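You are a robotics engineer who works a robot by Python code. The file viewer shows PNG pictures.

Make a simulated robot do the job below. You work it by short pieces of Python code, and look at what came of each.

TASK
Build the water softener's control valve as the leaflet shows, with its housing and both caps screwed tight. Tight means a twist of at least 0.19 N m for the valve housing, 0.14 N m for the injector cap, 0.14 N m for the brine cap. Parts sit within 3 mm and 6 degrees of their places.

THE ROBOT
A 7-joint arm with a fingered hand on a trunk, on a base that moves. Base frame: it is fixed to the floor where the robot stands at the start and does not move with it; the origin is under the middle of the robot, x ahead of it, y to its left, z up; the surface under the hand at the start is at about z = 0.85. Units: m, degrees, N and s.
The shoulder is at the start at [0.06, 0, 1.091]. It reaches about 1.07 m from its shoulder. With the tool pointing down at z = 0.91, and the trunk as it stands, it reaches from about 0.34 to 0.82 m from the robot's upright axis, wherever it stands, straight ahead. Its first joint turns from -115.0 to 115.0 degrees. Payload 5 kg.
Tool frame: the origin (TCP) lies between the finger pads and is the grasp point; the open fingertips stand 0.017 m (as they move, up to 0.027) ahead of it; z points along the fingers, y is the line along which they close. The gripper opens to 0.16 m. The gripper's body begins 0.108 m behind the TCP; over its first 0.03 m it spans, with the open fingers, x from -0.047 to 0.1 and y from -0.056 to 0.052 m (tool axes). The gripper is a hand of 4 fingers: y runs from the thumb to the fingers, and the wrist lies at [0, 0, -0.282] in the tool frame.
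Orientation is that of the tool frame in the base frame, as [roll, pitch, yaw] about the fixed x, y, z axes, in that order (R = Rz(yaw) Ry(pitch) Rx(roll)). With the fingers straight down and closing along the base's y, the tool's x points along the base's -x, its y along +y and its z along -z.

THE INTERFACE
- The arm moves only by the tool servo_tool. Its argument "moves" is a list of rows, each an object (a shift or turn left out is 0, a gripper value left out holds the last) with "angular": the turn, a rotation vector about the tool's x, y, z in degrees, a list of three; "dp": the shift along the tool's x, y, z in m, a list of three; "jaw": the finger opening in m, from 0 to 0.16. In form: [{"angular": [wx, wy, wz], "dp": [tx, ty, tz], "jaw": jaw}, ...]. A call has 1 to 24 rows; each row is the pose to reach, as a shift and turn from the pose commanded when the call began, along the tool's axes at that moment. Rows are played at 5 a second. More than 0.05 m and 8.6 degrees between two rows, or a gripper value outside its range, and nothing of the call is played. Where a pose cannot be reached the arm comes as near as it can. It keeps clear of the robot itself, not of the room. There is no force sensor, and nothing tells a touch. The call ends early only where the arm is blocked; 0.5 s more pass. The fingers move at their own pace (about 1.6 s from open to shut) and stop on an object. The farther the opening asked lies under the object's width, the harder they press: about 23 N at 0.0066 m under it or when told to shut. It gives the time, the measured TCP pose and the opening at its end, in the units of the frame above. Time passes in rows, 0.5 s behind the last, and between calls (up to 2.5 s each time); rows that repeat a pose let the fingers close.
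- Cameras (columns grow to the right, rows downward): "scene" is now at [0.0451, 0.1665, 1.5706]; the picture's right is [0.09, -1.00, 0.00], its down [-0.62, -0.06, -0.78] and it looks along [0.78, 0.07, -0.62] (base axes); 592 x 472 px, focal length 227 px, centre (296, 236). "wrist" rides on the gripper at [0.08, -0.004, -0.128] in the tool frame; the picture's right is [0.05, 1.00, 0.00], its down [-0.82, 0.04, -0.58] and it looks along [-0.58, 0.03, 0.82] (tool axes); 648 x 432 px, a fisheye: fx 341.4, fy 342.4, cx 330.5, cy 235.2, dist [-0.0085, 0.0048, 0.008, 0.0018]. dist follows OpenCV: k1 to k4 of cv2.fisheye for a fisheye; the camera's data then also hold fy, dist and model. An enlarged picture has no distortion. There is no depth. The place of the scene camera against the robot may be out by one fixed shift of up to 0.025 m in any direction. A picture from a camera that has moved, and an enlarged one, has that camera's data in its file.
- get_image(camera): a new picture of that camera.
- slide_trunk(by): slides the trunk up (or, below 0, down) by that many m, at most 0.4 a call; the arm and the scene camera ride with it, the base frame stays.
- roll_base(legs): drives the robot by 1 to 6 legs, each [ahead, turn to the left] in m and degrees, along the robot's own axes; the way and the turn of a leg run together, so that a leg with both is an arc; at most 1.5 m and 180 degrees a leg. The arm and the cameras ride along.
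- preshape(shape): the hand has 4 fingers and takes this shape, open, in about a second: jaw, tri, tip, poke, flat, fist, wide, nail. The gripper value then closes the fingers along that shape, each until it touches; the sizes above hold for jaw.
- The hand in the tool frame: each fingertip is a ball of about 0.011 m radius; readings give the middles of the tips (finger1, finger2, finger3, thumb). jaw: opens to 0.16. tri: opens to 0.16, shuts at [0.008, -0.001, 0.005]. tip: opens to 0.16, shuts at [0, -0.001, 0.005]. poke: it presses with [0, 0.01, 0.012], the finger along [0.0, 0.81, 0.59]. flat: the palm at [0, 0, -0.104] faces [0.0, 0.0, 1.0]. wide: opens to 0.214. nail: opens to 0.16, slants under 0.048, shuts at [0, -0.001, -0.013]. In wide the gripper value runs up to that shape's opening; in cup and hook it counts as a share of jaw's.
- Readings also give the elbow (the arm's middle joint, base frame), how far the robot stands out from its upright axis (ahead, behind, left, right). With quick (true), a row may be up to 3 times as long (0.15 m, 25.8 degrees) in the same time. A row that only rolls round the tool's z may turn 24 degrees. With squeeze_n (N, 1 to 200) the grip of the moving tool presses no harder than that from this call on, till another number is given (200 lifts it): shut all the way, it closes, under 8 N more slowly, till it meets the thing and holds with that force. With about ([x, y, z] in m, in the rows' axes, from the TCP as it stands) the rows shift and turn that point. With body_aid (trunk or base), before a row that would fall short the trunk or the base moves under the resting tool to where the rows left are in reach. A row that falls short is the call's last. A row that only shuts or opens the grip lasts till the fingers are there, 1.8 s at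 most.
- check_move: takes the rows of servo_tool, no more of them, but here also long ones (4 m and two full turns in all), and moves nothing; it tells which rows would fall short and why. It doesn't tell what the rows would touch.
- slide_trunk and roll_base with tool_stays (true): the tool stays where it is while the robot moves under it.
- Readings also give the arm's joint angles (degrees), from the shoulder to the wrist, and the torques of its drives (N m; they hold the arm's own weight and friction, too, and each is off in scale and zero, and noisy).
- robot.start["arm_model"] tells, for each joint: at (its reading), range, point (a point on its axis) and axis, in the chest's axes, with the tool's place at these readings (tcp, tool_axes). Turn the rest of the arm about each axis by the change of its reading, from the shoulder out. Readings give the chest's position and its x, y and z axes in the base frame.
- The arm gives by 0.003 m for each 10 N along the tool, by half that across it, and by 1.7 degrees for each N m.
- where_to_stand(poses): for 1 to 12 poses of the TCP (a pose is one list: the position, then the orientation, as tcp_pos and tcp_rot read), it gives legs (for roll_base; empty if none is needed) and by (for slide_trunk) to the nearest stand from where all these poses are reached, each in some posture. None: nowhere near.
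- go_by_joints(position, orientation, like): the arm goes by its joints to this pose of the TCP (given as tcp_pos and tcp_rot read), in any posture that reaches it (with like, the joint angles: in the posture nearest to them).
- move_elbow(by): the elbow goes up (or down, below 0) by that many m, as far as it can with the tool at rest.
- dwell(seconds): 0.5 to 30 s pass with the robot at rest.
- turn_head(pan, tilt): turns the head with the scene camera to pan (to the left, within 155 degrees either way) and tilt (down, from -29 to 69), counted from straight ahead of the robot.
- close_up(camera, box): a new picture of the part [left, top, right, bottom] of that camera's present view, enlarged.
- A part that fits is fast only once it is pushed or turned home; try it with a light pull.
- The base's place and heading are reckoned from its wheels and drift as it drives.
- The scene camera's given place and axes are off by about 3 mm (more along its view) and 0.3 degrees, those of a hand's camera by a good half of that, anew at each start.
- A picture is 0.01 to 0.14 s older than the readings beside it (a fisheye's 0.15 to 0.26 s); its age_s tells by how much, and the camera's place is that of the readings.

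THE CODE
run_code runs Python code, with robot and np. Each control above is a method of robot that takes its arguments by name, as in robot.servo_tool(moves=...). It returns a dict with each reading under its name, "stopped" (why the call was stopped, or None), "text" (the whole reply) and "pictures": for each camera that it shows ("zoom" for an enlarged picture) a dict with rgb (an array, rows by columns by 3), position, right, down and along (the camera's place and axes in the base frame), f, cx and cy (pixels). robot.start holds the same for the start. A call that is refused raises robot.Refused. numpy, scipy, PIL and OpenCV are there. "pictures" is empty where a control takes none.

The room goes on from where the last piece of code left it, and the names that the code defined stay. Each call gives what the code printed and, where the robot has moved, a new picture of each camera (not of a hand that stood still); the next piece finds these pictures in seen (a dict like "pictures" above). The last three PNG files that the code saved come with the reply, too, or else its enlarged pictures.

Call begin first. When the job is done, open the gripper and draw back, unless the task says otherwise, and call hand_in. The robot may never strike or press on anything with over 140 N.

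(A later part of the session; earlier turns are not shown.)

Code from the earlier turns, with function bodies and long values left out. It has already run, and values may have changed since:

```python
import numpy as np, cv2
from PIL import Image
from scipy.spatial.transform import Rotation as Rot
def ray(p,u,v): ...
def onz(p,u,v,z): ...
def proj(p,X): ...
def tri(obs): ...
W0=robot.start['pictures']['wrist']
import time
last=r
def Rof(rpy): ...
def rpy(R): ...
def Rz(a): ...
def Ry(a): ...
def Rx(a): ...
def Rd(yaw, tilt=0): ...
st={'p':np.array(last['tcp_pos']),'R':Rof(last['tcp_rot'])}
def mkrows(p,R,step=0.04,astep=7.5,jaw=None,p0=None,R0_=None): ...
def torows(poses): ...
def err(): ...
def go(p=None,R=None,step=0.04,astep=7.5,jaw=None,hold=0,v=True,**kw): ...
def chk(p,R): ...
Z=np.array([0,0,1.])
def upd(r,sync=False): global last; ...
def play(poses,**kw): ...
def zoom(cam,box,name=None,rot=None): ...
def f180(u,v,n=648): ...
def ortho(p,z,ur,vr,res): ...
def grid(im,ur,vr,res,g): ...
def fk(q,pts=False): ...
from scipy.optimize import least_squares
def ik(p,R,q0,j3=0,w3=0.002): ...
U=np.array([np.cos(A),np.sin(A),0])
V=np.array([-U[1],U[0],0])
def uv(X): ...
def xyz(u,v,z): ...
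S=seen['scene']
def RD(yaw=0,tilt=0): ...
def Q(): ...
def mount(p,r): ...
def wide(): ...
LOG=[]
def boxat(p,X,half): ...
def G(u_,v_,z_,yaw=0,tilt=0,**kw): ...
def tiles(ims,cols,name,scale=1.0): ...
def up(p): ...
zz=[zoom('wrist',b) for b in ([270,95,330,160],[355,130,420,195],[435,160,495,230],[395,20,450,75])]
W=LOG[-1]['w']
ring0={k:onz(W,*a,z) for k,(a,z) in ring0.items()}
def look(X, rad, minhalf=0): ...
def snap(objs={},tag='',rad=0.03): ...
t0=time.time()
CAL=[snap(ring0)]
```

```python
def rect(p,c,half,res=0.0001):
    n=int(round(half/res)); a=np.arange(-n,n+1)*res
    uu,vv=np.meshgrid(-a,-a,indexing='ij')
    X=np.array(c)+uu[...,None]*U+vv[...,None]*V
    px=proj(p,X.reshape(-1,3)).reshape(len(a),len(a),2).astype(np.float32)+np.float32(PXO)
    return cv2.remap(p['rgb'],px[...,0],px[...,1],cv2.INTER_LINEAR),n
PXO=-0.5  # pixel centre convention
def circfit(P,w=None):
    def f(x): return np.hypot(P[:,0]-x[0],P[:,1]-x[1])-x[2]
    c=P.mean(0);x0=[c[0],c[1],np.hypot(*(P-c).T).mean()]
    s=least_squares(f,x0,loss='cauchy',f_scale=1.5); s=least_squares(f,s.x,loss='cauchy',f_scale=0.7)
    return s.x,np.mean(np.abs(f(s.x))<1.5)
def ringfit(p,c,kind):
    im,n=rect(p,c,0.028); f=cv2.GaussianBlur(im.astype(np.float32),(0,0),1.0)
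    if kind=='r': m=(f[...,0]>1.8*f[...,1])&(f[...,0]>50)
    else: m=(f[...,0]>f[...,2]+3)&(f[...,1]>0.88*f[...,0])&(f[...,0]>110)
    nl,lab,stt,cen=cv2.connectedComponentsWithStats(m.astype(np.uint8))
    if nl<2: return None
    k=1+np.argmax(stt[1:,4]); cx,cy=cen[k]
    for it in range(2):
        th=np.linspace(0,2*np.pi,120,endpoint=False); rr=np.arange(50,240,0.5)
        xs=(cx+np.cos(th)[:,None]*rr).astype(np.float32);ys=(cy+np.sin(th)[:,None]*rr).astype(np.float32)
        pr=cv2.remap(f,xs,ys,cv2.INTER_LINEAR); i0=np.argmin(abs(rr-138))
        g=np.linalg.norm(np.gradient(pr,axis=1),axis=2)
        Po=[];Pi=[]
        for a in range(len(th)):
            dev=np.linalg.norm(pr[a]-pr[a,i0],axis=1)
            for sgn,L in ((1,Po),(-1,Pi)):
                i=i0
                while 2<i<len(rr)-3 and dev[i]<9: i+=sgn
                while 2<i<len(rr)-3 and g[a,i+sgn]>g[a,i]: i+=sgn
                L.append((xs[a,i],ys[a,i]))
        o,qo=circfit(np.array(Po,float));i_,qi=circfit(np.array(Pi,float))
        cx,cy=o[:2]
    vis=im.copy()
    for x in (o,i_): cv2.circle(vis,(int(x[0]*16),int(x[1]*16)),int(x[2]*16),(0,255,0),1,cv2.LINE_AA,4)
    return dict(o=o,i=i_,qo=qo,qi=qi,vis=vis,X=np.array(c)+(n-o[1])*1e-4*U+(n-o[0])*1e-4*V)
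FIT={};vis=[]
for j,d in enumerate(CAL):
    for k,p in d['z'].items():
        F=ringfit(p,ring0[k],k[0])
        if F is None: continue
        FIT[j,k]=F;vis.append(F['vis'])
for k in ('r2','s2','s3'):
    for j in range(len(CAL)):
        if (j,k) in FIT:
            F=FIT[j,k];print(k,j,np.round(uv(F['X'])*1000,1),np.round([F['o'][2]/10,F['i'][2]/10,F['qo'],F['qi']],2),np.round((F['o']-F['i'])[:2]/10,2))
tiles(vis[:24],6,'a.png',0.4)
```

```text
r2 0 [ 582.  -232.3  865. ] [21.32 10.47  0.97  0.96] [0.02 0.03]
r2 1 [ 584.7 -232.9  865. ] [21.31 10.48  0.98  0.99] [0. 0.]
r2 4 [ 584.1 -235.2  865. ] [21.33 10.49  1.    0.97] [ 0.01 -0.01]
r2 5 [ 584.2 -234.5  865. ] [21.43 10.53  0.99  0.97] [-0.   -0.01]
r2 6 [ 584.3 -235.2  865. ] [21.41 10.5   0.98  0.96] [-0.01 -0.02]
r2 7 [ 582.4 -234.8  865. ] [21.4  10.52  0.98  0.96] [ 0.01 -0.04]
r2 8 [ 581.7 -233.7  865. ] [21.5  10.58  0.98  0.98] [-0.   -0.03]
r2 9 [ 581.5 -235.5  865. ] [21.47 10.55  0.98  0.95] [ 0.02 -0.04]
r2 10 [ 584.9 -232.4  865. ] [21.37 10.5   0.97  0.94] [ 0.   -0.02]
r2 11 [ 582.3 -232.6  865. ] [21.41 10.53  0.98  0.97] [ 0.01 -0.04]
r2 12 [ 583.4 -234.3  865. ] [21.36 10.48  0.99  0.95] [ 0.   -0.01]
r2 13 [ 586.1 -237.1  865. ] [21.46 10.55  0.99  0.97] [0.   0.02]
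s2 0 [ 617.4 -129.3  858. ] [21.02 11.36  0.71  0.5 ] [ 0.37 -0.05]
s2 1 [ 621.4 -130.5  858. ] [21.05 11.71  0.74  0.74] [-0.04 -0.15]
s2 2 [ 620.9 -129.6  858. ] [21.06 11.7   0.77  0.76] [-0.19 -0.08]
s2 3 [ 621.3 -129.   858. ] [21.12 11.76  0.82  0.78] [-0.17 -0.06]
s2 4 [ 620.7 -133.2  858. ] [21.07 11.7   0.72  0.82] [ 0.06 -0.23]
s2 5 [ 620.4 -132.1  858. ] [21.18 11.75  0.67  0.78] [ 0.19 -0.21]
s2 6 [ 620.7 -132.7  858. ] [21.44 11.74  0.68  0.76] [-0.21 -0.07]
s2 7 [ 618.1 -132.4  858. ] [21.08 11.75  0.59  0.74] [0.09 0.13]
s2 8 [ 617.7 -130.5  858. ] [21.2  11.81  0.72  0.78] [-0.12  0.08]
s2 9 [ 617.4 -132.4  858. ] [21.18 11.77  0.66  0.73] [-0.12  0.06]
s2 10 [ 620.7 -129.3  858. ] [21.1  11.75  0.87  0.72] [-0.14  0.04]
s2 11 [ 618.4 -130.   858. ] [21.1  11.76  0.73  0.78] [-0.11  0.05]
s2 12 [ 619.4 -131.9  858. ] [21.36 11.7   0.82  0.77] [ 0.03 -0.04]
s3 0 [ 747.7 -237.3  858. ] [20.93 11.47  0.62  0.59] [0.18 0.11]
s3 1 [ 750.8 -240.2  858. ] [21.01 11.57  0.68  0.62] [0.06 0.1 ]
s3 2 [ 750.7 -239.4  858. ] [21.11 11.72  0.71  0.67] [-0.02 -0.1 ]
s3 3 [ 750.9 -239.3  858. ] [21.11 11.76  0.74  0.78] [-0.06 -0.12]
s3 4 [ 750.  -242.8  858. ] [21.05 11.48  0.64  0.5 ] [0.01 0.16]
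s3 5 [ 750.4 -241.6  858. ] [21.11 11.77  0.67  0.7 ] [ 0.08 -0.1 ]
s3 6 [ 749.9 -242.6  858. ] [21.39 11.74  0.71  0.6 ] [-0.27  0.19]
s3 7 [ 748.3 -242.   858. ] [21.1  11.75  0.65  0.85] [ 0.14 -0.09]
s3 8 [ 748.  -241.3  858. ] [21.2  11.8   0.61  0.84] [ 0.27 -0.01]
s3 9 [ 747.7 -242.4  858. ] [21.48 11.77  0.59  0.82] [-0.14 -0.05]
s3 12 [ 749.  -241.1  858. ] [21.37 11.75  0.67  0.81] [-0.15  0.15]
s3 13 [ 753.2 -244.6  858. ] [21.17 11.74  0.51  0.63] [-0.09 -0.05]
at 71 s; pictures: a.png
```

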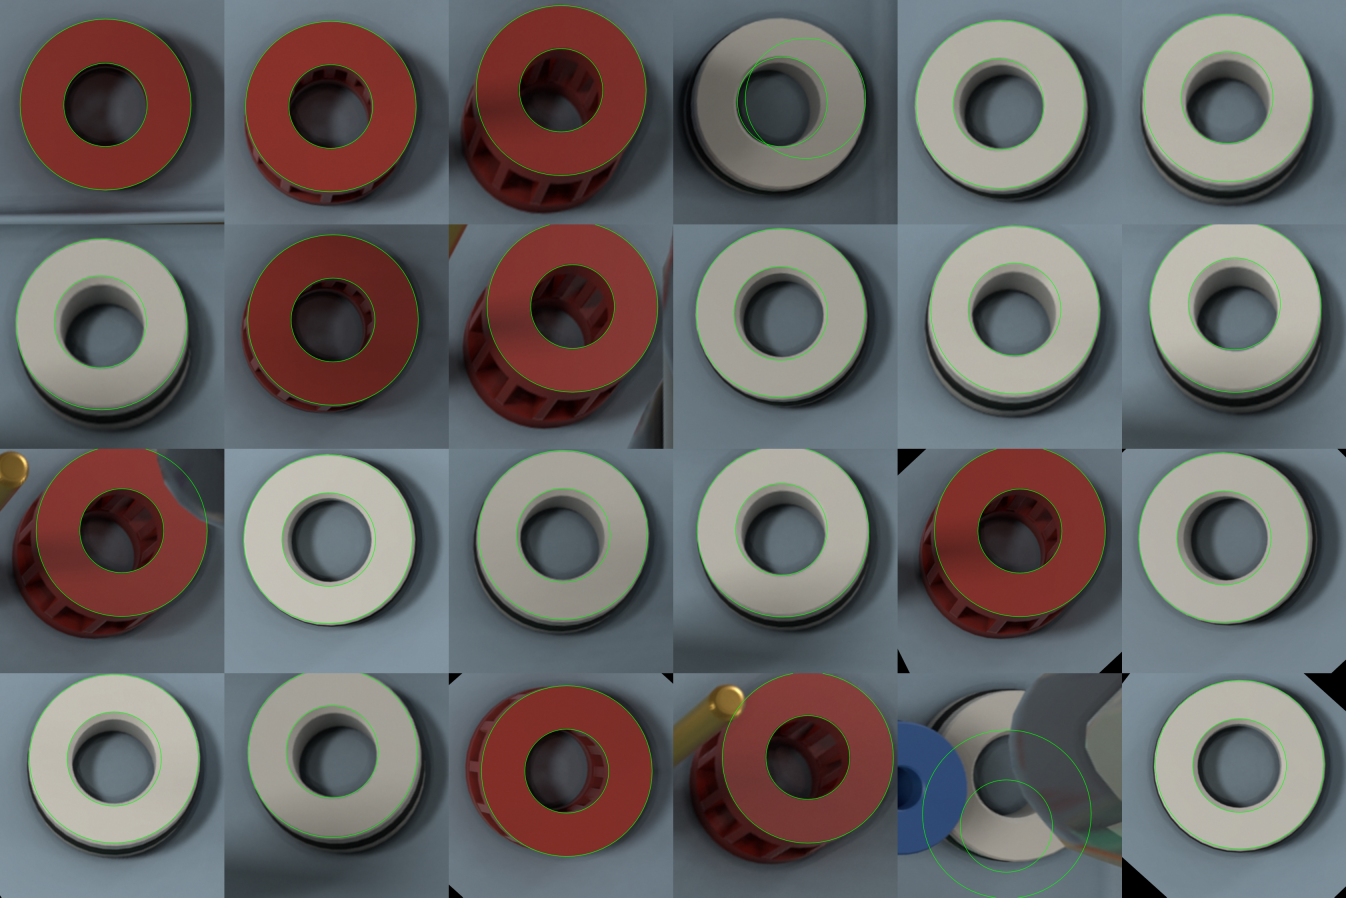

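```python
def campose(p): return np.array(p['position'],float),Rot.from_matrix(np.stack([p['right'],p['down'],p['along']],1)).as_matrix()
OBS=[]
for (j,k),F in FIT.items():
    if k[0]=='r' and (F['qo']<0.7 or F['qi']<0.7): continue
    if k[0]=='s' and (F['qo']<0.5 or F['qi']<0.45 or abs(F['o'][2]-212)>6 or abs(F['i'][2]-117)>6): continue
    p=CAL[j]['z'][k]; X=F['X']
    if k[0]=='s': X=X+0.5*((F['o'][1]-F['i'][1])*1e-4*U+(F['o'][0]-F['i'][0])*1e-4*V)
    u,v=proj(p,X)[0]; d=np.array([(u-p['cx'])/p['f'],(v-p['cy'])/p['f'],1]);d/=np.linalg.norm(d)
    OBS.append((j,k,d,F['o'][2]*1e-4/(p['position'][2]-X[2])))
keys=list(ring0);nv=len(CAL)
print(len(OBS),[sum(o[0]==j for o in OBS) for j in range(nv)])
def solve(src,sp,sa,verbose=True):
    T0=[]
    for d in CAL:
        if src=='cam':
            t,C=campose(d['w']); R=C@MC0.T; T0.append((t-R@MT0,R))
        elif src=='fk':
            t,R=fk(d['q']);c,Rc=d['chest'];Rc=Rot.from_matrix(Rc).as_matrix(); T0.append((c+Rc@t,Rc@R))
        else: T0.append(d[src])
    def unpack(x):
        mt=MT0+x[:3];mc=Rot.from_rotvec(x[3:6]).as_matrix()@MC0
        P={k:np.array([x[6+2*i],x[7+2*i],x[20] if k[0]=='r' else x[21]]) for i,k in enumerate(keys)}
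        return mt,mc,P,x[22],x[23:].reshape(nv,6)
    def f(x):
        mt,mc,P,rr,E=unpack(x);res=[]
        cams=[]
        for j in range(nv):
            R=Rot.from_rotvec(E[j,3:]).as_matrix()@T0[j][1]; t=T0[j][0]+E[j,:3]
            cams.append((t+R@mt,R@mc))
        for j,k,d,ratio in OBS:
            t,C=cams[j]; w=C@d; X=t+w*(P[k][2]-t[2])/w[2]
            res+=list((X-P[k])[:2]/(0.00005 if k[0]=='r' else 0.00012))
            if k[0]=='r': res.append((ratio*(t[2]-P[k][2])-rr)/0.00003)
        return np.r_[res,(E[:,:3]/sp).ravel(),(E[:,3:]/np.radians(sa)).ravel(),x[:3]/0.005]
    x0=np.r_[np.zeros(6),np.ravel([ring0[k][:2] for k in keys]),.865,.858,0.0214,np.zeros(6*nv)]
    s=least_squares(f,x0,x_scale=1e-3)
    mt,mc,P,rr,E=unpack(s.x)
    n=len(s.fun)-6*nv-3
    print(src,'mt',mt*1000,'drot',np.degrees(s.x[3:6]),'z',s.x[20:22],'r',rr,'img rms',np.sqrt(np.mean(s.fun[:n]**2)))
    print('  pose resid mm',E[:,:3].std(0)*1000,'deg',np.degrees(E[:,3:].std(0)))
    return mt,mc,P,E,T0
ms=[(d['read'][1].T@(campose(d['w'])[0]-d['read'][0]),d['read'][1].T@campose(d['w'])[1]) for d in CAL]
MT0=np.mean([m[0] for m in ms],0);MC0=Rot.from_matrix([m[1] for m in ms]).mean().as_matrix()
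print(MT0,MC0)
SOL={s:solve(s,0.001,0.15) for s in ('cam','read','cmd','fk')}
```

```text
64 [6, 5, 2, 3, 5, 5, 5, 5, 5, 6, 4, 4, 6, 3]
[ 0.0805 -0.0042 -0.128 ] [[ 0.0522 -0.8157 -0.5761]
 [ 0.9986  0.0426  0.0302]
 [-0.0001 -0.5769  0.8168]]
cam mt [  80.8893   -3.8784 -131.5069] drot [-0.0495  0.1199  0.3555] z [0.8684 0.8626] r 0.02140990896904209 img rms 0.592021078761117
  pose resid mm [0.8118 0.7832 0.7219] deg [0.051  0.0697 0.197 ]
read mt [  80.7889   -3.5529 -132.2149] drot [-0.0544  0.1241  0.2813] z [0.8691 0.8633] r 0.021409549584405472 img rms 0.6001156335281921
  pose resid mm [0.6275 0.5957 0.9604] deg [0.0668 0.0936 0.2173]
cmd mt [  80.6957   -3.7037 -130.8504] drot [-0.0862  0.132   0.1945] z [0.8694 0.8637] r 0.02135492615499552 img rms 0.6159429210535348
  pose resid mm [0.5848 0.4771 0.4316] deg [0.0917 0.1138 0.1436]
fk mt [  80.1784   -3.3879 -131.3513] drot [-0.0917  0.1008  0.2975] z [0.8704 0.8646] r 0.021287942503915133 img rms 0.5864505084847498
  pose resid mm [1.0693 0.7441 0.687 ] deg [0.0711 0.0737 0.1604]
at 71 s; pictures: none, as the robot has not moved
```

```python
MT,MC,RP,E,T0=SOL['cmd']
print(np.round(np.c_[E[:,:3]*1000,np.degrees(E[:,3:])],2))
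for k in RP: print(k,uv(RP[k]))
G(0.62,-0.17,1.12,0)
def grip(j,n=1,**kw):
    r=play([(st['p'],st['R'],j)]*n,**kw); return r
def tips(): print('gap',last['finger_gap'],np.round(np.array(last['fingertips'])*1000,1).tolist())
ims=[]
for sh in ('tri','tip','nail'):
    upd(robot.preshape(shape=sh));print(sh);tips()
    for j in (0.08,0.06,0.043,0.028,0.014):
        grip(j);print(j,end=' ');tips()
        if j in (0.06,0.014): ims.append(wide()['rgb'])
tiles(ims,2,'a.png',0.8)
```

```text
[[ 1.75  0.08  1.16  0.   -0.02 -0.33]
 [-0.46  0.02  0.19 -0.21  0.31  0.14]
 [-0.01 -0.94 -0.25 -0.06 -0.01  0.07]
 [ 0.72 -0.01  0.32 -0.09 -0.03  0.1 ]
 [-0.32  0.42 -0.41  0.1   0.15  0.04]
 [-0.12  0.76  0.34  0.03  0.03 -0.06]
 [-0.16  1.03 -0.32  0.03 -0.08  0.11]
 [ 0.13 -0.29 -0.1  -0.13  0.28 -0.29]
 [-0.43 -0.05  0.02 -0.23  0.12 -0.08]
 [-0.26 -0.42  0.24 -0.17  0.    0.02]
 [-0.71 -0.35 -0.27 -0.05 -0.   -0.03]
 [ 0.13 -0.3  -0.23 -0.11  0.13  0.14]
 [ 0.01 -0.02  0.02 -0.07 -0.02  0.15]
 [-0.26  0.08 -0.7  -0.08  0.1   0.01]]
r1 [ 0.4955 -0.2056  0.8694]
r2 [ 0.5863 -0.2319  0.8694]
r3 [ 0.7481 -0.3329  0.8694]
s1 [ 0.5786 -0.3684  0.8637]
s2 [ 0.6229 -0.1299  0.8637]
s3 [ 0.7513 -0.2395  0.8637]
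s4 [ 0.7733 -0.1425  0.8637]
tcp [0.5993 0.2289 1.1197] err mm [-1.  -1.1 -0.3] deg [-0.1  0.2  0.2] gap 0.1602
tri
gap 0.1602 [[31.1, 90.2, 5.5], [-0.3, 90.2, 5.8], [-30.0, 121.1, -12.0], [0.2, -93.3, 4.7]]
0.08 gap 0.0753 [[29.9, 46.0, 6.0], [0.1, 45.6, 5.9], [-30.1, 123.7, -13.6], [-0.2, -51.8, 4.2]]
0.06 gap 0.0565 [[29.4, 38.9, 5.8], [0.1, 39.4, 6.4], [-30.4, 119.8, -10.2], [0.0, -40.4, 3.6]]
0.043 gap 0.042 [[30.4, 32.3, 6.5], [-0.6, 32.0, 6.9], [-29.8, 122.5, -13.7], [0.4, -32.1, 4.6]]
0.028 gap 0.0287 [[30.4, 24.3, 6.3], [-0.4, 23.7, 6.3], [-29.5, 122.0, -11.6], [0.7, -25.8, 3.8]]
0.014 gap 0.0135 [[30.4, 17.1, 6.6], [0.6, 16.9, 6.7], [-29.5, 122.0, -11.6], [-0.7, -18.7, 3.6]]
tip
gap 0.1597 [[29.7, 113.4, -5.8], [0.1, 88.8, 7.4], [-30.6, 125.9, -15.1], [0.1, -87.9, 5.4]]
0.08 gap 0.0792 [[29.8, 125.1, -15.0], [0.0, 49.9, 5.9], [-30.6, 125.9, -15.1], [-0.3, -53.0, 4.1]]
0.06 gap 0.0572 [[30.1, 119.9, -10.9], [0.3, 37.4, 5.2], [-30.0, 120.1, -10.0], [-0.3, -41.1, 3.7]]
0.043 gap 0.0424 [[29.9, 125.0, -14.9], [-0.3, 30.8, 5.8], [-30.9, 124.2, -13.2], [0.0, -32.8, 4.4]]
0.028 gap 0.0282 [[29.9, 125.0, -14.9], [0.3, 23.3, 5.9], [-29.1, 123.0, -13.0], [0.6, -26.4, 3.8]]
0.014 gap 0.0116 [[30.3, 117.2, -8.1], [0.4, 17.1, 5.9], [-30.7, 124.5, -14.5], [0.3, -19.2, 4.2]]
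nail
gap 0.1595 [[30.1, 124.7, -14.9], [-0.2, 89.1, 7.1], [-30.7, 124.5, -14.5], [-0.4, -87.3, 7.0]]
0.08 gap 0.0805 [[30.1, 124.2, -14.9], [0.0, 49.9, 5.7], [-30.7, 124.5, -14.5], [0.1, -54.6, 3.5]]
0.06 gap 0.0588 [[29.7, 121.7, -12.1], [0.0, 40.6, -2.5], [-30.7, 124.5, -14.5], [0.1, -41.5, -5.3]]
0.043 gap 0.0418 [[30.2, 121.3, -12.3], [-0.5, 30.5, -11.6], [-30.2, 123.9, -12.7], [0.0, -34.6, -15.1]]
0.028 gap 0.027 [[30.6, 126.0, -14.8], [-0.2, 24.1, -12.0], [-29.3, 123.8, -13.6], [-0.3, -27.1, -14.1]]
0.014 gap 0.012 [[29.9, 121.7, -12.7], [0.3, 15.8, -13.5], [-30.0, 122.7, -13.3], [0.4, -19.0, -13.4]]
at 98 s; pictures: scene, wrist, a.png
```

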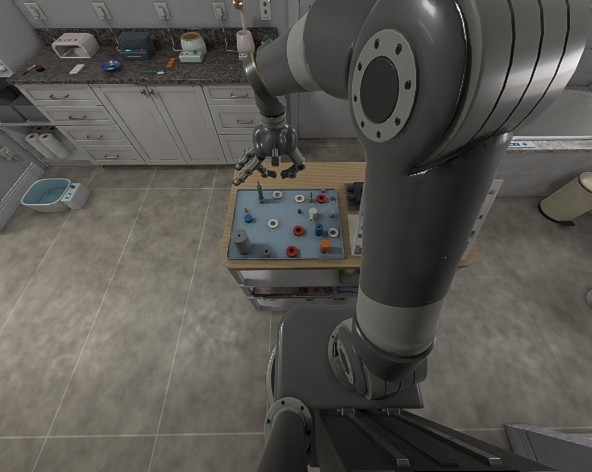

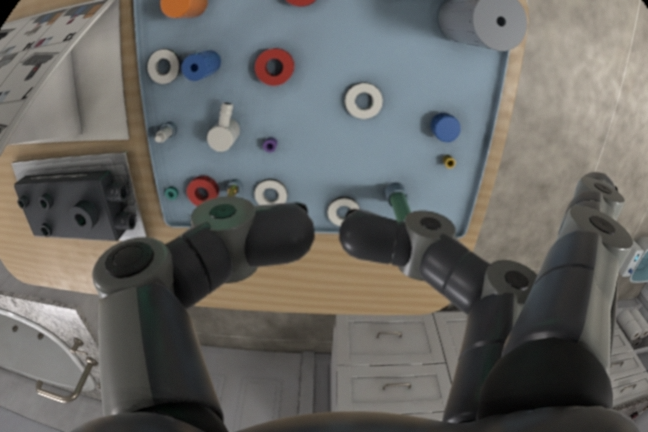

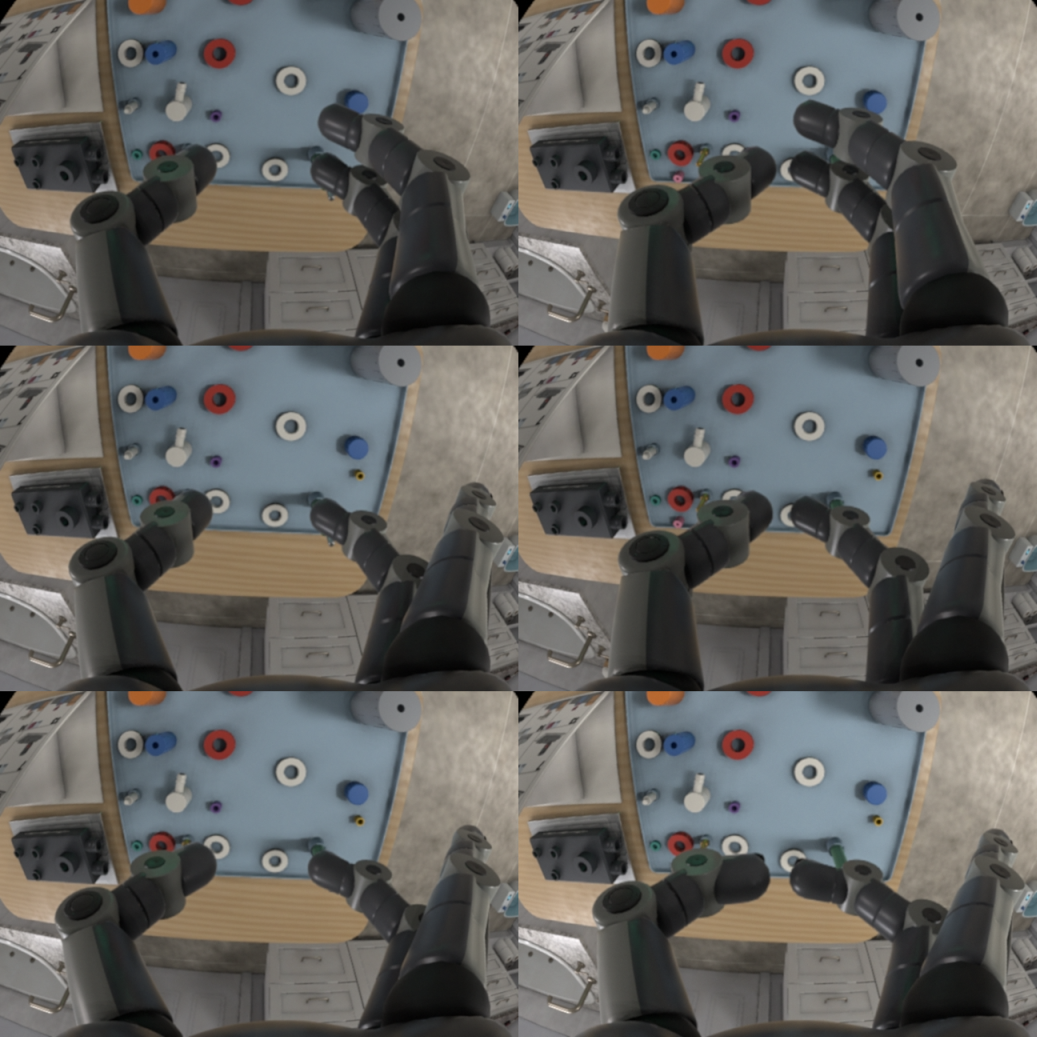

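```python
print(uv(seen['scene']['position']))
print(chk(xyz(0.48,-0.12,1.42),RD(8,-25)))
G(0.48,-0.12,1.42,8,-25);Q()
upd(robot.turn_head(pan=8,tilt=25))
S=robot.get_image(camera='scene')['pictures']['scene']
print(proj(S,st['p']), st['R'].T@(S['position']-st['p']))
```

```text
[ 0.1023 -0.2079  1.6356]
would fall short: row 1 (row 1: joint 6 at its end (1 is at the shoulder); short by 0.035 m and 3.0 degrees; the last pose is in reach with the trunk moved by 0.05 m; with body_aid the robot looks for a place from which the rows are in reach)
fingertips at the last pose, as now bent (base frame): [[0.358, 0.258, 1.443], [0.452, 0.201, 1.431], [0.396, 0.297, 1.419], [0.476, 0.177, 1.432]]
STOPPED None ['out of reach, approached as far as the arm can: row 9 (row 9: joint 6 at its end (1 is at the shoulder); short by 0.035 m and 3.0 degrees)']
Traceback (most recent call last):
  File "code26", line 4, in <module>
    G(0.48,-0.12,1.42,8,-25);Q()
    ~^^^^^^^^^^^^^^^^^^^^^^^
  File "code19", line 2, in G
    def G(u_,v_,z_,yaw=0,tilt=0,**kw): return go(xyz(u_,v_,z_),RD(yaw,tilt),**kw)
                                              ~~^^^^^^^^^^^^^^^^^^^^^^^^^^^^^^^^^
  File "code4", line 48, in go
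    r=play(ps,**kw)
  File "code6", line 16, in play
    raise RuntimeError('stopped')
RuntimeError: stopped
at 101 s; pictures: scene, wrist
```

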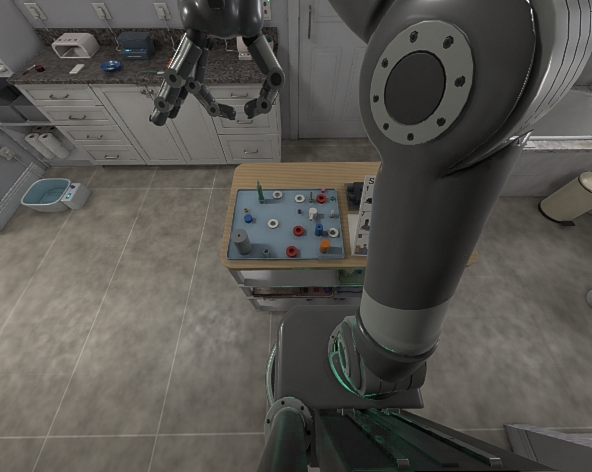

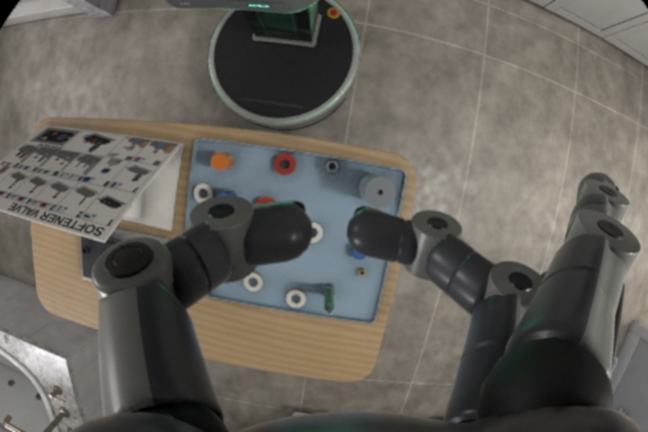

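```python
upd(robot.turn_head(pan=8,tilt=25))
def scene(): return robot.get_image(camera='scene')['pictures']['scene']
S=scene()
print(proj(S,st['p']), st['R'].T@(S['position']-st['p']))
def toolgrid(p,im,x=0,ys=np.arange(-0.08,0.141,0.02),zs=np.arange(-0.14,0.041,0.02)):
    im=np.ascontiguousarray(im).copy()
    for y in ys:
        for z in zs:
            u,v=proj(p,st['p']+st['R']@np.array([x,y,z]))[0]
            cv2.circle(im,(int(u),int(v)),3 if (abs(y)<1e-6 and abs(z)<1e-6) else 1,(255,255,0),-1)
    return im
ims=[]
for sh,j in (('nail',0.014),('nail',0.046),('tip',0.055),('tip',0.014)):
    if last['shape']!=sh: upd(robot.preshape(shape=sh))
    grip(j);tips()
    c=proj(S,st['p']+st['R']@np.array([0,0.025,-0.04]))[0]
    p=zoom('scene',[c[0]-80,c[1]-60,c[0]+80,c[1]+60]);ims.append(toolgrid(p,p['rgb']))
tiles(ims,2,'a.png')
```

```text
[[289.3354 298.5836]] [ 0.4522 -0.0205 -0.1492]
gap 0.014 [[29.4, 124.9, -15.0], [-0.2, 18.5, -10.7], [-30.3, 125.0, -14.8], [-0.1, -20.8, -14.3]]
gap 0.0476 [[29.4, 124.9, -15.0], [-0.1, 32.1, -11.9], [-30.3, 125.0, -14.8], [-0.2, -35.4, -14.4]]
gap 0.0555 [[30.3, 125.3, -15.6], [-0.6, 37.9, 6.4], [-30.3, 125.0, -14.8], [0.3, -41.1, 4.5]]
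gap 0.0119 [[29.9, 121.1, -11.6], [0.3, 13.8, 5.4], [-30.2, 123.2, -13.6], [-0.4, -17.8, 3.0]]
at 109 s; pictures: scene, wrist, a.png
```

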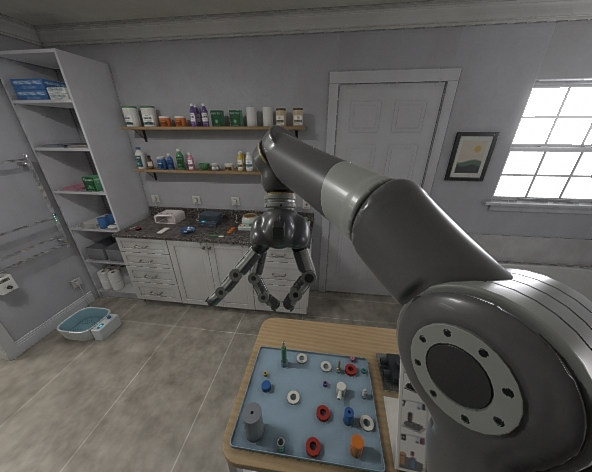

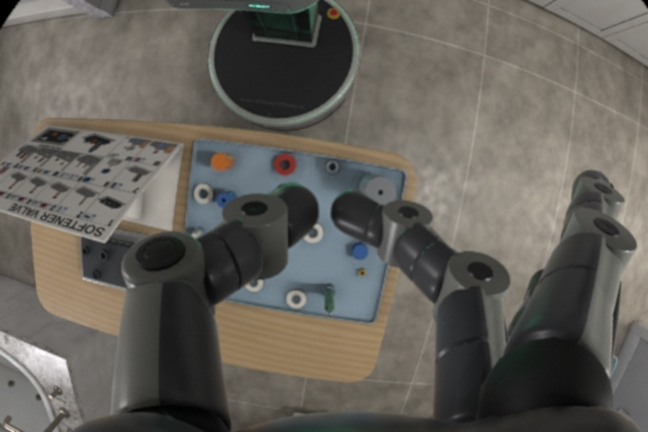

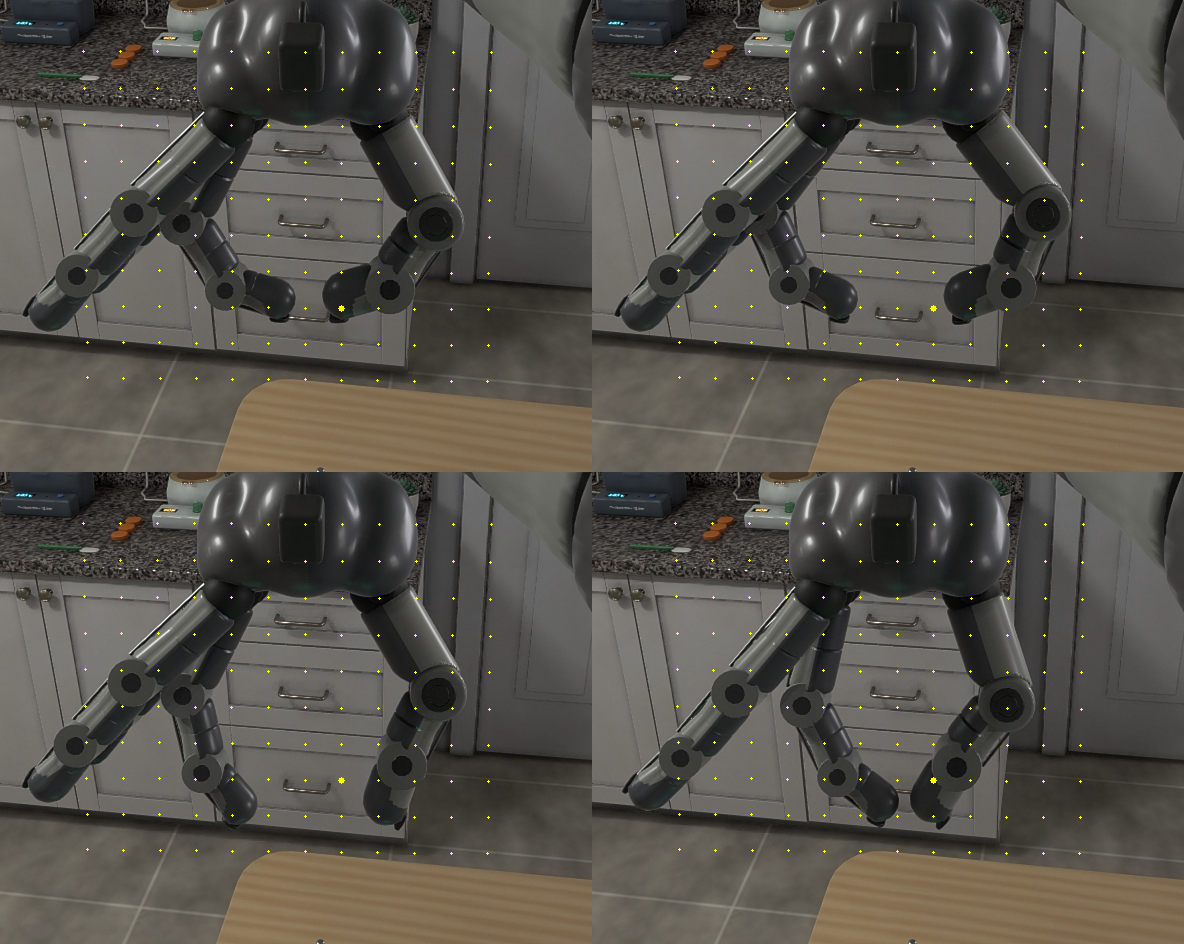

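```python
def setpose(p,t,C):
    p=dict(p);p['position']=np.array(t);p['right'],p['down'],p['along']=C[:,0],C[:,1],C[:,2];return p
def camfrom(t,R): return t+R@MT,R@MC
for j,d in enumerate(CAL):
    R=Rot.from_rotvec(E[j,3:]).as_matrix()@T0[j][1]; t=T0[j][0]+E[j,:3]
    d['wr']=setpose(d['w'],*camfrom(t,R))
a=dict(orange=(198,65),bcap=(221,133),throat=(178,189),elbow=(247,199),purple=(292,202),teal=(194,241),pink=(223,270),stem=(254,262),piston=(434,306),knob=(465,186),yellow=(466,217),screen=(421,46),housing=(528,102))
b=dict(housing=(183,39),screen=(190,113),orange=(224,269),bcap=(274,262),throat=(334,291),elbow=(341,246),purple=(355,204),teal=(391,284),pink=(423,269),stem=(398,258),piston=(451,108),knob=(335,36),yellow=(379,25))
TOP={}
for k in a:
    X,e=tri([(CAL[0]['wr'],*a[k]),(CAL[6]['wr'],*b[k])]);TOP[k]=X;print(k,uv(X),e)
# from now on wrist pictures carry the pose predicted from the commanded tool pose
def wide():
    p=robot.get_image(camera='wrist')['pictures']['wrist']; p2=setpose(p,*camfrom(st['p'],st['R'])); p2['rep']=campose(p); wide.cur=p2; return p2
def zoomw(box):
    p=robot.close_up(camera='wrist',box=[int(round(b)) for b in box])['pictures']['zoom']
    return setpose(p,*camfrom(st['p'],st['R']))
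def look(X,rad,minhalf=0):
    p=setpose(W0,*camfrom(st['p'],st['R']))
    dist=np.linalg.norm(X-p['position']); half=max(rad/dist*341,minhalf,8)
    return zoomw(boxat(p,X,min(half,200)))
grip(0.15)
upd(robot.turn_head(pan=0,tilt=55))
G(0.55,-0.17,1.15,0);Q()
```

```text
orange [ 0.5048 -0.3308  0.9003] [0.0017, 0.0017]
bcap [ 0.5776 -0.3111  0.9027] [0.0012, 0.0012]
throat [ 0.6616 -0.3892  0.8713] [0.0006, 0.0006]
elbow [ 0.6662 -0.2937  0.884 ] [0.0009, 0.0009]
purple [ 0.6822 -0.242   0.8601] [0.0012, 0.0012]
teal [ 0.7547 -0.3892  0.8534] [0.0006, 0.0006]
pink [ 0.7976 -0.3478  0.8637] [0.0011, 0.0011]
stem [ 0.738  -0.2862  0.9141] [0.0001, 0.0001]
piston [ 0.7409 -0.0756  0.9784] [0.0001, 0.0001]
knob [ 0.6427 -0.0293  0.8716] [0.0003, 0.0003]
yellow [ 0.6892 -0.0137  0.8678] [0.0004, 0.0004]
screen [ 0.4828 -0.1135  0.8856] [0.0004, 0.0004]
housing [ 0.5114 -0.0257  0.9576] [0.0002, 0.0002]
tcp [0.5419 0.1883 1.1504] err mm [-2.  -0.3  0.4] deg [-0.   0.2 -0. ] gap 0.1483
q [-2.3, 6.6, 25.0, 110.3, -24.0, 75.2, -82.5] elbow [ 0.2249 -0.3469  1.5729]
at 114 s; pictures: scene, wrist
```

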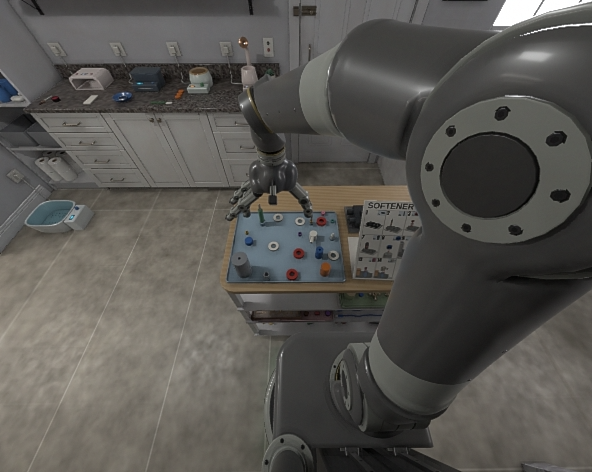

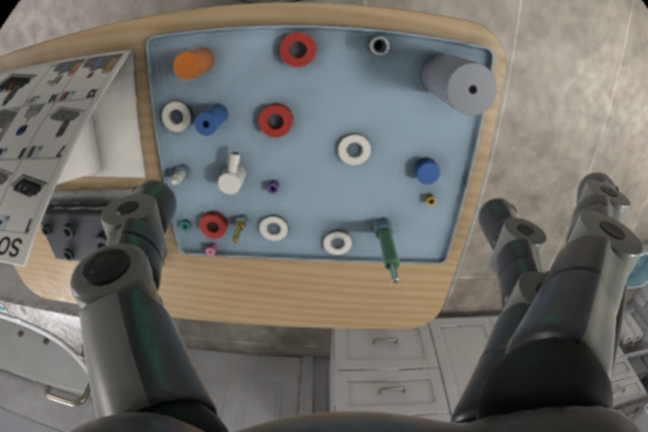

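```python
FLOOR=0.8555
MID={k:(X+np.array([X[0],X[1],FLOOR]))/2 for k,X in TOP.items()}
RAD=dict(orange=.04,bcap=.04,throat=.03,elbow=.045,purple=.022,teal=.022,pink=.022,stem=.04,piston=.07,knob=.03,yellow=.022,screen=.03,housing=.07)
for k in ('r2','s2'): MID[k]=RP[k];RAD[k]=0.03
VIEW=[]
def survey(names):
    d={'cmd':(st['p'].copy(),st['R'].copy()),'w':wide(),'z':{}}
    for k in names:
        u,v=proj(d['w'],MID[k])[0]
        if 150<u<480 and 25<v<380 or (60<u<590 and 25<v<150): d['z'][k]=look(MID[k],RAD[k])
    VIEW.append(d);print(list(d['z']));return d
t0=time.time()
G(0.50,-0.25,1.06,0,hold=2);survey(MID)
G(0.50,-0.08,1.08,0,hold=2);survey(MID)
G(0.64,-0.14,1.06,-90,hold=2);survey(MID)
G(0.76,-0.25,1.06,-180,hold=2);survey(MID)
G(0.76,-0.08,1.08,-180,hold=2);survey(MID)
print(time.time()-t0);Q()
tiles([d['w']['rgb'] for d in VIEW],3,'a.png',0.6)
```

```text
tcp [0.5503 0.0958 1.0603] err mm [-0.7  1.3  0.3] deg [-0.   0.2  0.1] gap 0.1483
['orange', 'bcap', 'throat', 'elbow', 'purple', 'teal', 'pink', 'stem', 'piston', 'screen', 'r2', 's2']
tcp [0.4491 0.2328 1.0815] err mm [-1.2  1.3  1.5] deg [-0.2  0.2  0.1] gap 0.1483
['orange', 'elbow', 'purple', 'pink', 'stem', 'piston', 'knob', 'yellow', 'screen', 'housing', 'r2', 's2']
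tcp [0.598  0.2684 1.0604] err mm [-0.7  2.3  0.4] deg [0.2 0.1 0. ] gap 0.1483
['orange', 'bcap', 'throat', 'elbow', 'purple', 'teal', 'pink', 'stem', 'piston', 'screen', 'r2', 's2']
tcp [0.7589 0.2497 1.0597] err mm [-1.6  1.3 -0.3] deg [-0.   0.2 -0. ] gap 0.1483
['orange', 'bcap', 'throat', 'elbow', 'purple', 'teal', 'pink', 'stem', 'piston', 'screen', 'housing', 'r2', 's2']
tcp [0.6596 0.387  1.08  ] err mm [-0.3  1.5  0. ] deg [-0.1  0.2 -0. ] gap 0.1483
['purple', 'teal', 'pink', 'stem', 'piston', 'knob', 'yellow', 'screen', 'housing', 'r2', 's2']
71.70072960853577
q [-30.9, 44.0, -11.1, 64.2, -17.0, 86.6, 85.1] elbow [ 0.4044 -0.2178  1.4414]
at 125 s; pictures: scene, wrist, a.png
```

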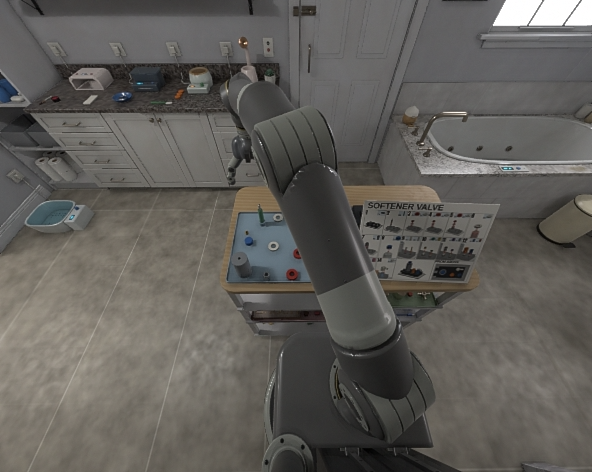

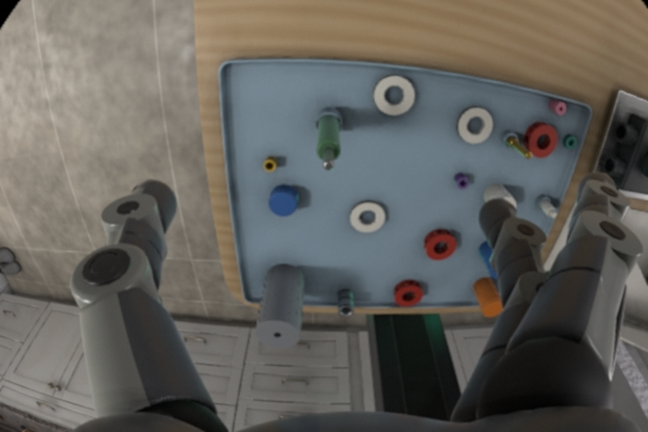

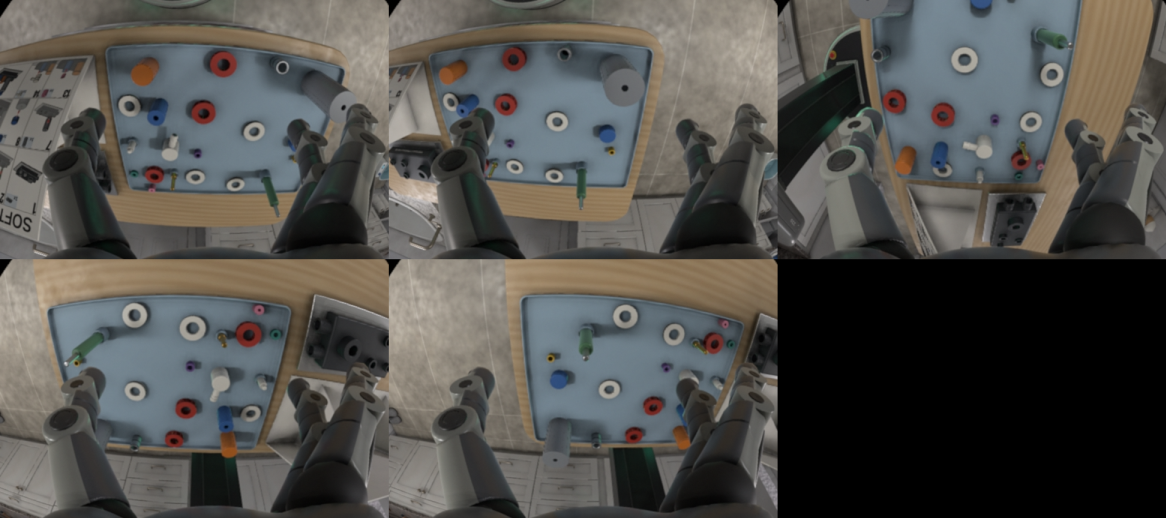

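```python
SAMP=[]
def note_sample(): SAMP.append((st['p'].copy(),st['R'].copy(),np.array(last['tcp_pos']),Rof(last['tcp_rot'])))
NA=144;TH=np.linspace(0,2*np.pi,NA,endpoint=False)
def frame(ax):
    ax=ax/np.linalg.norm(ax);e1=U-ax*(U@ax);e1/=np.linalg.norm(e1);return np.stack([e1,np.cross(ax,e1),ax],1)
def cyl(r,z0,z1,c=0.0006): return [(r-c,z0),(r,z0+c),(r,z1-c),(r-c,z1)]
def pts3(circ,o,F,idx,ang):
    c=np.array(circ)[idx]
    return o+(np.stack([c[:,0]*np.cos(ang),c[:,0]*np.sin(ang),c[:,1]],1))@F.T
def hullsamples(p,circ,o,F,step=5):
    n=len(circ);idx=np.repeat(np.arange(n),NA);ang=np.tile(TH,n)
    px=proj(p,pts3(circ,o,F,idx,ang))
    h=cv2.convexHull(px.astype(np.float32),returnPoints=False)[:,0]
    P=px[h];cen=P.mean(0);Pn=np.roll(P,-1,0);L=np.linalg.norm(Pn-P,axis=1);cum=np.r_[0,np.cumsum(L)]
    s=np.arange(0,cum[-1],step);k=np.clip(np.searchsorted(cum,s,side='right')-1,0,len(h)-1);t=(s-cum[k])/np.maximum(L[k],1e-9)
    a=h[k];b=np.roll(h,-1)[k];d=(Pn-P)[k]/np.maximum(L[k],1e-9)[:,None];nr=np.stack([d[:,1],-d[:,0]],1)
    q=P[k]*(1-t[:,None])+Pn[k]*t[:,None];nr*=np.sign(np.sum(nr*(q-cen),1))[:,None]
    return dict(ia=idx[a],aa=ang[a],ib=idx[b],ab=ang[b],t=t,q=q,n=nr,poly=P)
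def sub(S,m): return {k:(v[m] if k!='poly' else v) for k,v in S.items()}
def inside(poly,q,marg=0):
    pl=poly.astype(np.float32)
    return np.array([cv2.pointPolygonTest(pl,(float(a),float(b)),True)>-marg for a,b in q],bool)
def samples(p,model,o,F,step=5):
    # model: list of (kind, circles, opts)
    out=[];hs=[hullsamples(p,m[1],o,F,step) for m in model]
    for i,(m,S) in enumerate(zip(model,hs)):
        opt=m[2] if len(m)>2 else {}
        if m[0]=='hide': out.append(None);continue
        keep=np.ones(len(S['q']),bool)
        for j,m2 in enumerate(model):
            if j!=i and m2[0] in('sil','hide') and (m[0]=='sil' or j in opt.get('occ',())): keep&=~inside(hs[j]['poly'],S['q'],2)
        if 'arc' in opt:
            cl=F.T@(p['position']-o);ac=np.arctan2(cl[1],cl[0]);cs=np.cos(S['aa']-ac)
            keep&=(cs>=opt['arc'][0])&(cs<=opt['arc'][1])
        if 'zmin' in opt:
            c=np.array(m[1]);keep&=(c[S['ia'],1]*(1-S['t'])+c[S['ib'],1]*S['t'])>opt['zmin']
        if 'zmax' in opt:
            c=np.array(m[1]);keep&=(c[S['ia'],1]*(1-S['t'])+c[S['ib'],1]*S['t'])<opt['zmax']
        hh,ww=p['rgb'].shape[:2];keep&=(S['q']>4).all(1)&(S['q'][:,0]<ww-4)&(S['q'][:,1]<hh-4)
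        if p.get('mask') is not None:
            qi=np.clip(S['q'].astype(int),0,[ww-1,hh-1]);keep&=~p['mask'][qi[:,1],qi[:,0]]
        out.append(sub(S,keep))
    return out
def featimg(p,mode):
    key='feat_'+mode
    if key not in p:
        f=cv2.GaussianBlur(p['rgb'].astype(np.float32),(0,0),1.0);s=f.sum(2,keepdims=True)+30
        if mode=='chroma': g=np.concatenate([f/s*400,np.log(s)*12],2)
        else: g=np.concatenate([f/s*200,np.log(s)*80],2)
        p[key]=g.astype(np.float32)
    return p[key]
def findedges(p,S,w,mode,pol=0,thr=0.8):
    g=featimg(p,mode);s=np.arange(-w-1,w+1.01,0.5)
    xs=(S['q'][:,0,None]+S['n'][:,0,None]*s+PXO).astype(np.float32);ys=(S['q'][:,1,None]+S['n'][:,1,None]*s+PXO).astype(np.float32)
    pr=cv2.remap(g,xs,ys,cv2.INTER_CUBIC,borderMode=cv2.BORDER_REPLICATE);d=np.gradient(pr,axis=1)*2;m=np.linalg.norm(d,axis=2)
    if pol: m=m*(d[...,3]*pol>0)
    pk=np.zeros_like(m);pk[:,1:-1]=m[:,1:-1]*((m[:,1:-1]>=m[:,2:])&(m[:,1:-1]>=m[:,:-2]))
    i=np.clip(np.argmax(pk*np.exp(-0.5*(s/(w*0.9))**2),1),1,len(s)-2);r=np.arange(len(i))
    a,b,c=m[r,i-1],m[r,i],m[r,i+1];off=np.clip(0.5*(a-c)/np.minimum(a-2*b+c,-1e-9),-1,1)
    return S['q']+S['n']*(s[i]+0.5*off)[:,None],pk[r,i]>thr
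def fitmodel(views,build,x0,sig,ws=(25,14,8,4,3),mode='chroma',step=5):
    # build(x,j)->(model,o,axis); sig: prior sigma of x
    x=np.array(x0,float);x0=x.copy();sig=np.array(sig,float)
    for w in ws:
        data=[]
        for j,p in enumerate(views):
            model,o,ax=build(x,j)
            for i,S in enumerate(samples(p,model,o,frame(ax),step)):
                if S is None or len(S['q'])==0: continue
                opt=model[i][2] if len(model[i])>2 else {}
                e,ok=findedges(p,S,w,opt.get('mode',mode),opt.get('pol',0));S['e']=e;data.append((j,i,sub(S,ok)))
        def f(y):
            x=x0+y*sig;res=[];cache={}
            for j,i,S in data:
                if j not in cache: m,o,ax=build(x,j);cache[j]=(m,o,frame(ax))
                m,o,F=cache[j]
                if len(S['t'])==0: continue
                X=pts3(m[i][1],o,F,S['ia'],S['aa'])*(1-S['t'][:,None])+pts3(m[i][1],o,F,S['ib'],S['ab'])*S['t'][:,None]
                res.append(np.sum((proj(views[j],X)-S['e'])*S['n'],1))
            r=np.concatenate(res);f.r=r;sc=max(0.7,w/5)
            return np.r_[np.sign(r)*sc*np.sqrt(np.log1p((r/sc)**2))/1.5,y]
        s=least_squares(f,(x-x0)/sig,max_nfev=15,diff_step=None);x=x0+s.x*sig;f(s.x)
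    cov=np.linalg.pinv(s.jac.T@s.jac)
    return dict(x=x,sd=np.sqrt(np.diag(cov))*sig,inl=np.mean(np.abs(f.r)<1.2),n=len(f.r),data=data)
def draw(p,model,o,ax,im=None,col=(0,255,0)):
    im=np.ascontiguousarray(p['rgb']).copy() if im is None else im
    for S in samples(p,model,o,frame(ax),6):
        if S is None: continue
        for q in S['q']+PXO: cv2.circle(im,(int(q[0]*16),int(q[1]*16)),16,col,-1,cv2.LINE_AA,4)
    return im
DIM0=dict(orange=(.0145,.048),bcap=(.0125,.046),purple=(.007,.013),teal=(.008,.007),pink=(.0065,.015),knob=(.015,.018),yellow=(.0065,.013),screen=(.0105,.028),housing=(.029,.102),r2=(.0214,.013),s2=(.0215,.008),elbow=(.015,.035))
POS0={k:np.array([*X[:2],FLOOR]) for k,X in TOP.items()};POS0['r2']=np.array([*RP['r2'][:2],FLOOR]);POS0['s2']=np.array([*RP['s2'][:2],FLOOR])
vis=[];RES={}
for k,(r_,h_) in DIM0.items():
    for j,d in enumerate(VIEW):
        if k not in d['z']: continue
        p=d['z'][k]
        def build(x,j): return [('sil',cyl(x[2],0,x[3]))],np.array([x[0],x[1],FLOOR]),Z
        F=fitmodel([p],build,[*POS0[k][:2],r_,h_],[.005,.005,.002,.005],ws=(70,50,30,14,8,4,3),mode='gray' if k in('housing','screen') else 'chroma')
        x=F['x'];RES[k,j]=F
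        print(k,j,np.round(uv([x[0],x[1],0])[:2]*1000,1),np.round(x[2:]*1000,2),round(F['inl'],2))
        vis.append(draw(p,*build(x,0))[::-1,::-1])
tiles(vis[:24],6,'a.png',0.4);tiles(vis[24:],6,'b.png',0.4)
```

```text
orange 0 [ 506.1 -330.9] [16.97 51.96] 0.81
orange 1 [ 504.8 -328.3] [16.68 52.72] 0.63
orange 2 [ 505.7 -331.1] [17.3  51.79] 0.86
orange 3 [ 508.7 -330.4] [16.74 53.27] 0.8
bcap 0 [ 578.9 -313.9] [14.69 48.71] 0.83
bcap 2 [ 578.3 -314.1] [15.02 48.45] 0.77
bcap 3 [ 580.4 -312.5] [13.93 50.85] 0.6
purple 0 [ 691.6 -240.6] [  8.24 -12.15] 0.94
purple 1 [ 688.9 -245.1] [  8.25 -12.02] 0.97
purple 2 [ 682.7 -247.7] [8.28 0.78] 1.0
purple 3 [ 676.5 -240.4] [  8.32 -11.68] 0.99
purple 4 [ 675.8 -246.8] [8.34 0.84] 0.97
teal 0 [ 749.9 -387.5] [ 6.74 10.08] 0.59
teal 2 [ 748.7 -376.1] [7.25 8.41] 0.6
teal 3 [ 752.4 -390.9] [ 7.49 -5.61] 0.48
teal 4 [ 755.3 -384.2] [ 6.7  11.11] 0.48
pink 0 [ 790.9 -345.7] [ 8.15 18.74] 0.85
pink 1 [ 790.4 -346.4] [10.14  7.43] 0.78
pink 2 [ 792.9 -345.7] [ 8.11 17.21] 0.99
pink 3 [ 793.9 -345.6] [ 8.08 16.92] 0.99
pink 4 [ 792.9 -345.7] [ 8.01 17.3 ] 0.98
knob 1 [642.1 -31.1] [16.43 19.19] 0.97
knob 4 [644.5 -32.1] [16.45 19.26] 0.97
yellow 1 [687.3 -16.8] [ 6.99 13.96] 0.97
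yellow 4 [683.9 -15.5] [7.21 1.47] 0.89
screen 0 [ 485.2 -117.9] [ 9.48 36.79] 0.58
screen 1 [ 483.1 -115.5] [10.99  4.16] 0.72
screen 2 [ 483.5 -116.8] [11.02 32.49] 0.84
screen 3 [ 484.9 -116.3] [10.95 16.71] 0.76
screen 4 [ 484.3 -116.6] [10.9  28.17] 0.81
housing 1 [511.2 -27.9] [27.48 99.82] 0.84
housing 3 [516.  -33.2] [ 25.35 111.46] 0.6
housing 4 [514.4 -29.1] [ 26.81 114.28] 0.8
r2 0 [ 591.4 -234.5] [21.91  4.44] 0.88
r2 1 [ 584.3 -233.1] [21.15 14.72] 0.95
r2 2 [ 586.2 -234.3] [21.2 15.1] 0.91
r2 3 [ 580.3 -234.3] [21.83  4.34] 0.88
r2 4 [ 587.6 -234.1] [21.18 14.4 ] 0.92
s2 0 [ 625.6 -131.9] [21.67  3.44] 1.0
s2 1 [ 622.4 -132.3] [21.51  5.69] 0.94
s2 2 [ 622.3 -133.7] [21.59  4.06] 1.0
s2 3 [ 622.9 -132.4] [21.48  5.53] 0.96
s2 4 [ 622.  -133.5] [21.56  5.24] 0.94
elbow 0 [ 664.3 -295.3] [15.58 35.45] 0.97
elbow 1 [ 662.7 -291.7] [13.84 35.24] 0.72
elbow 2 [ 664.  -294.7] [15.49 35.82] 0.99
elbow 3 [ 665.5 -294.8] [15.59 35.32] 1.0
at 125 s; pictures: a.png, b.png
```

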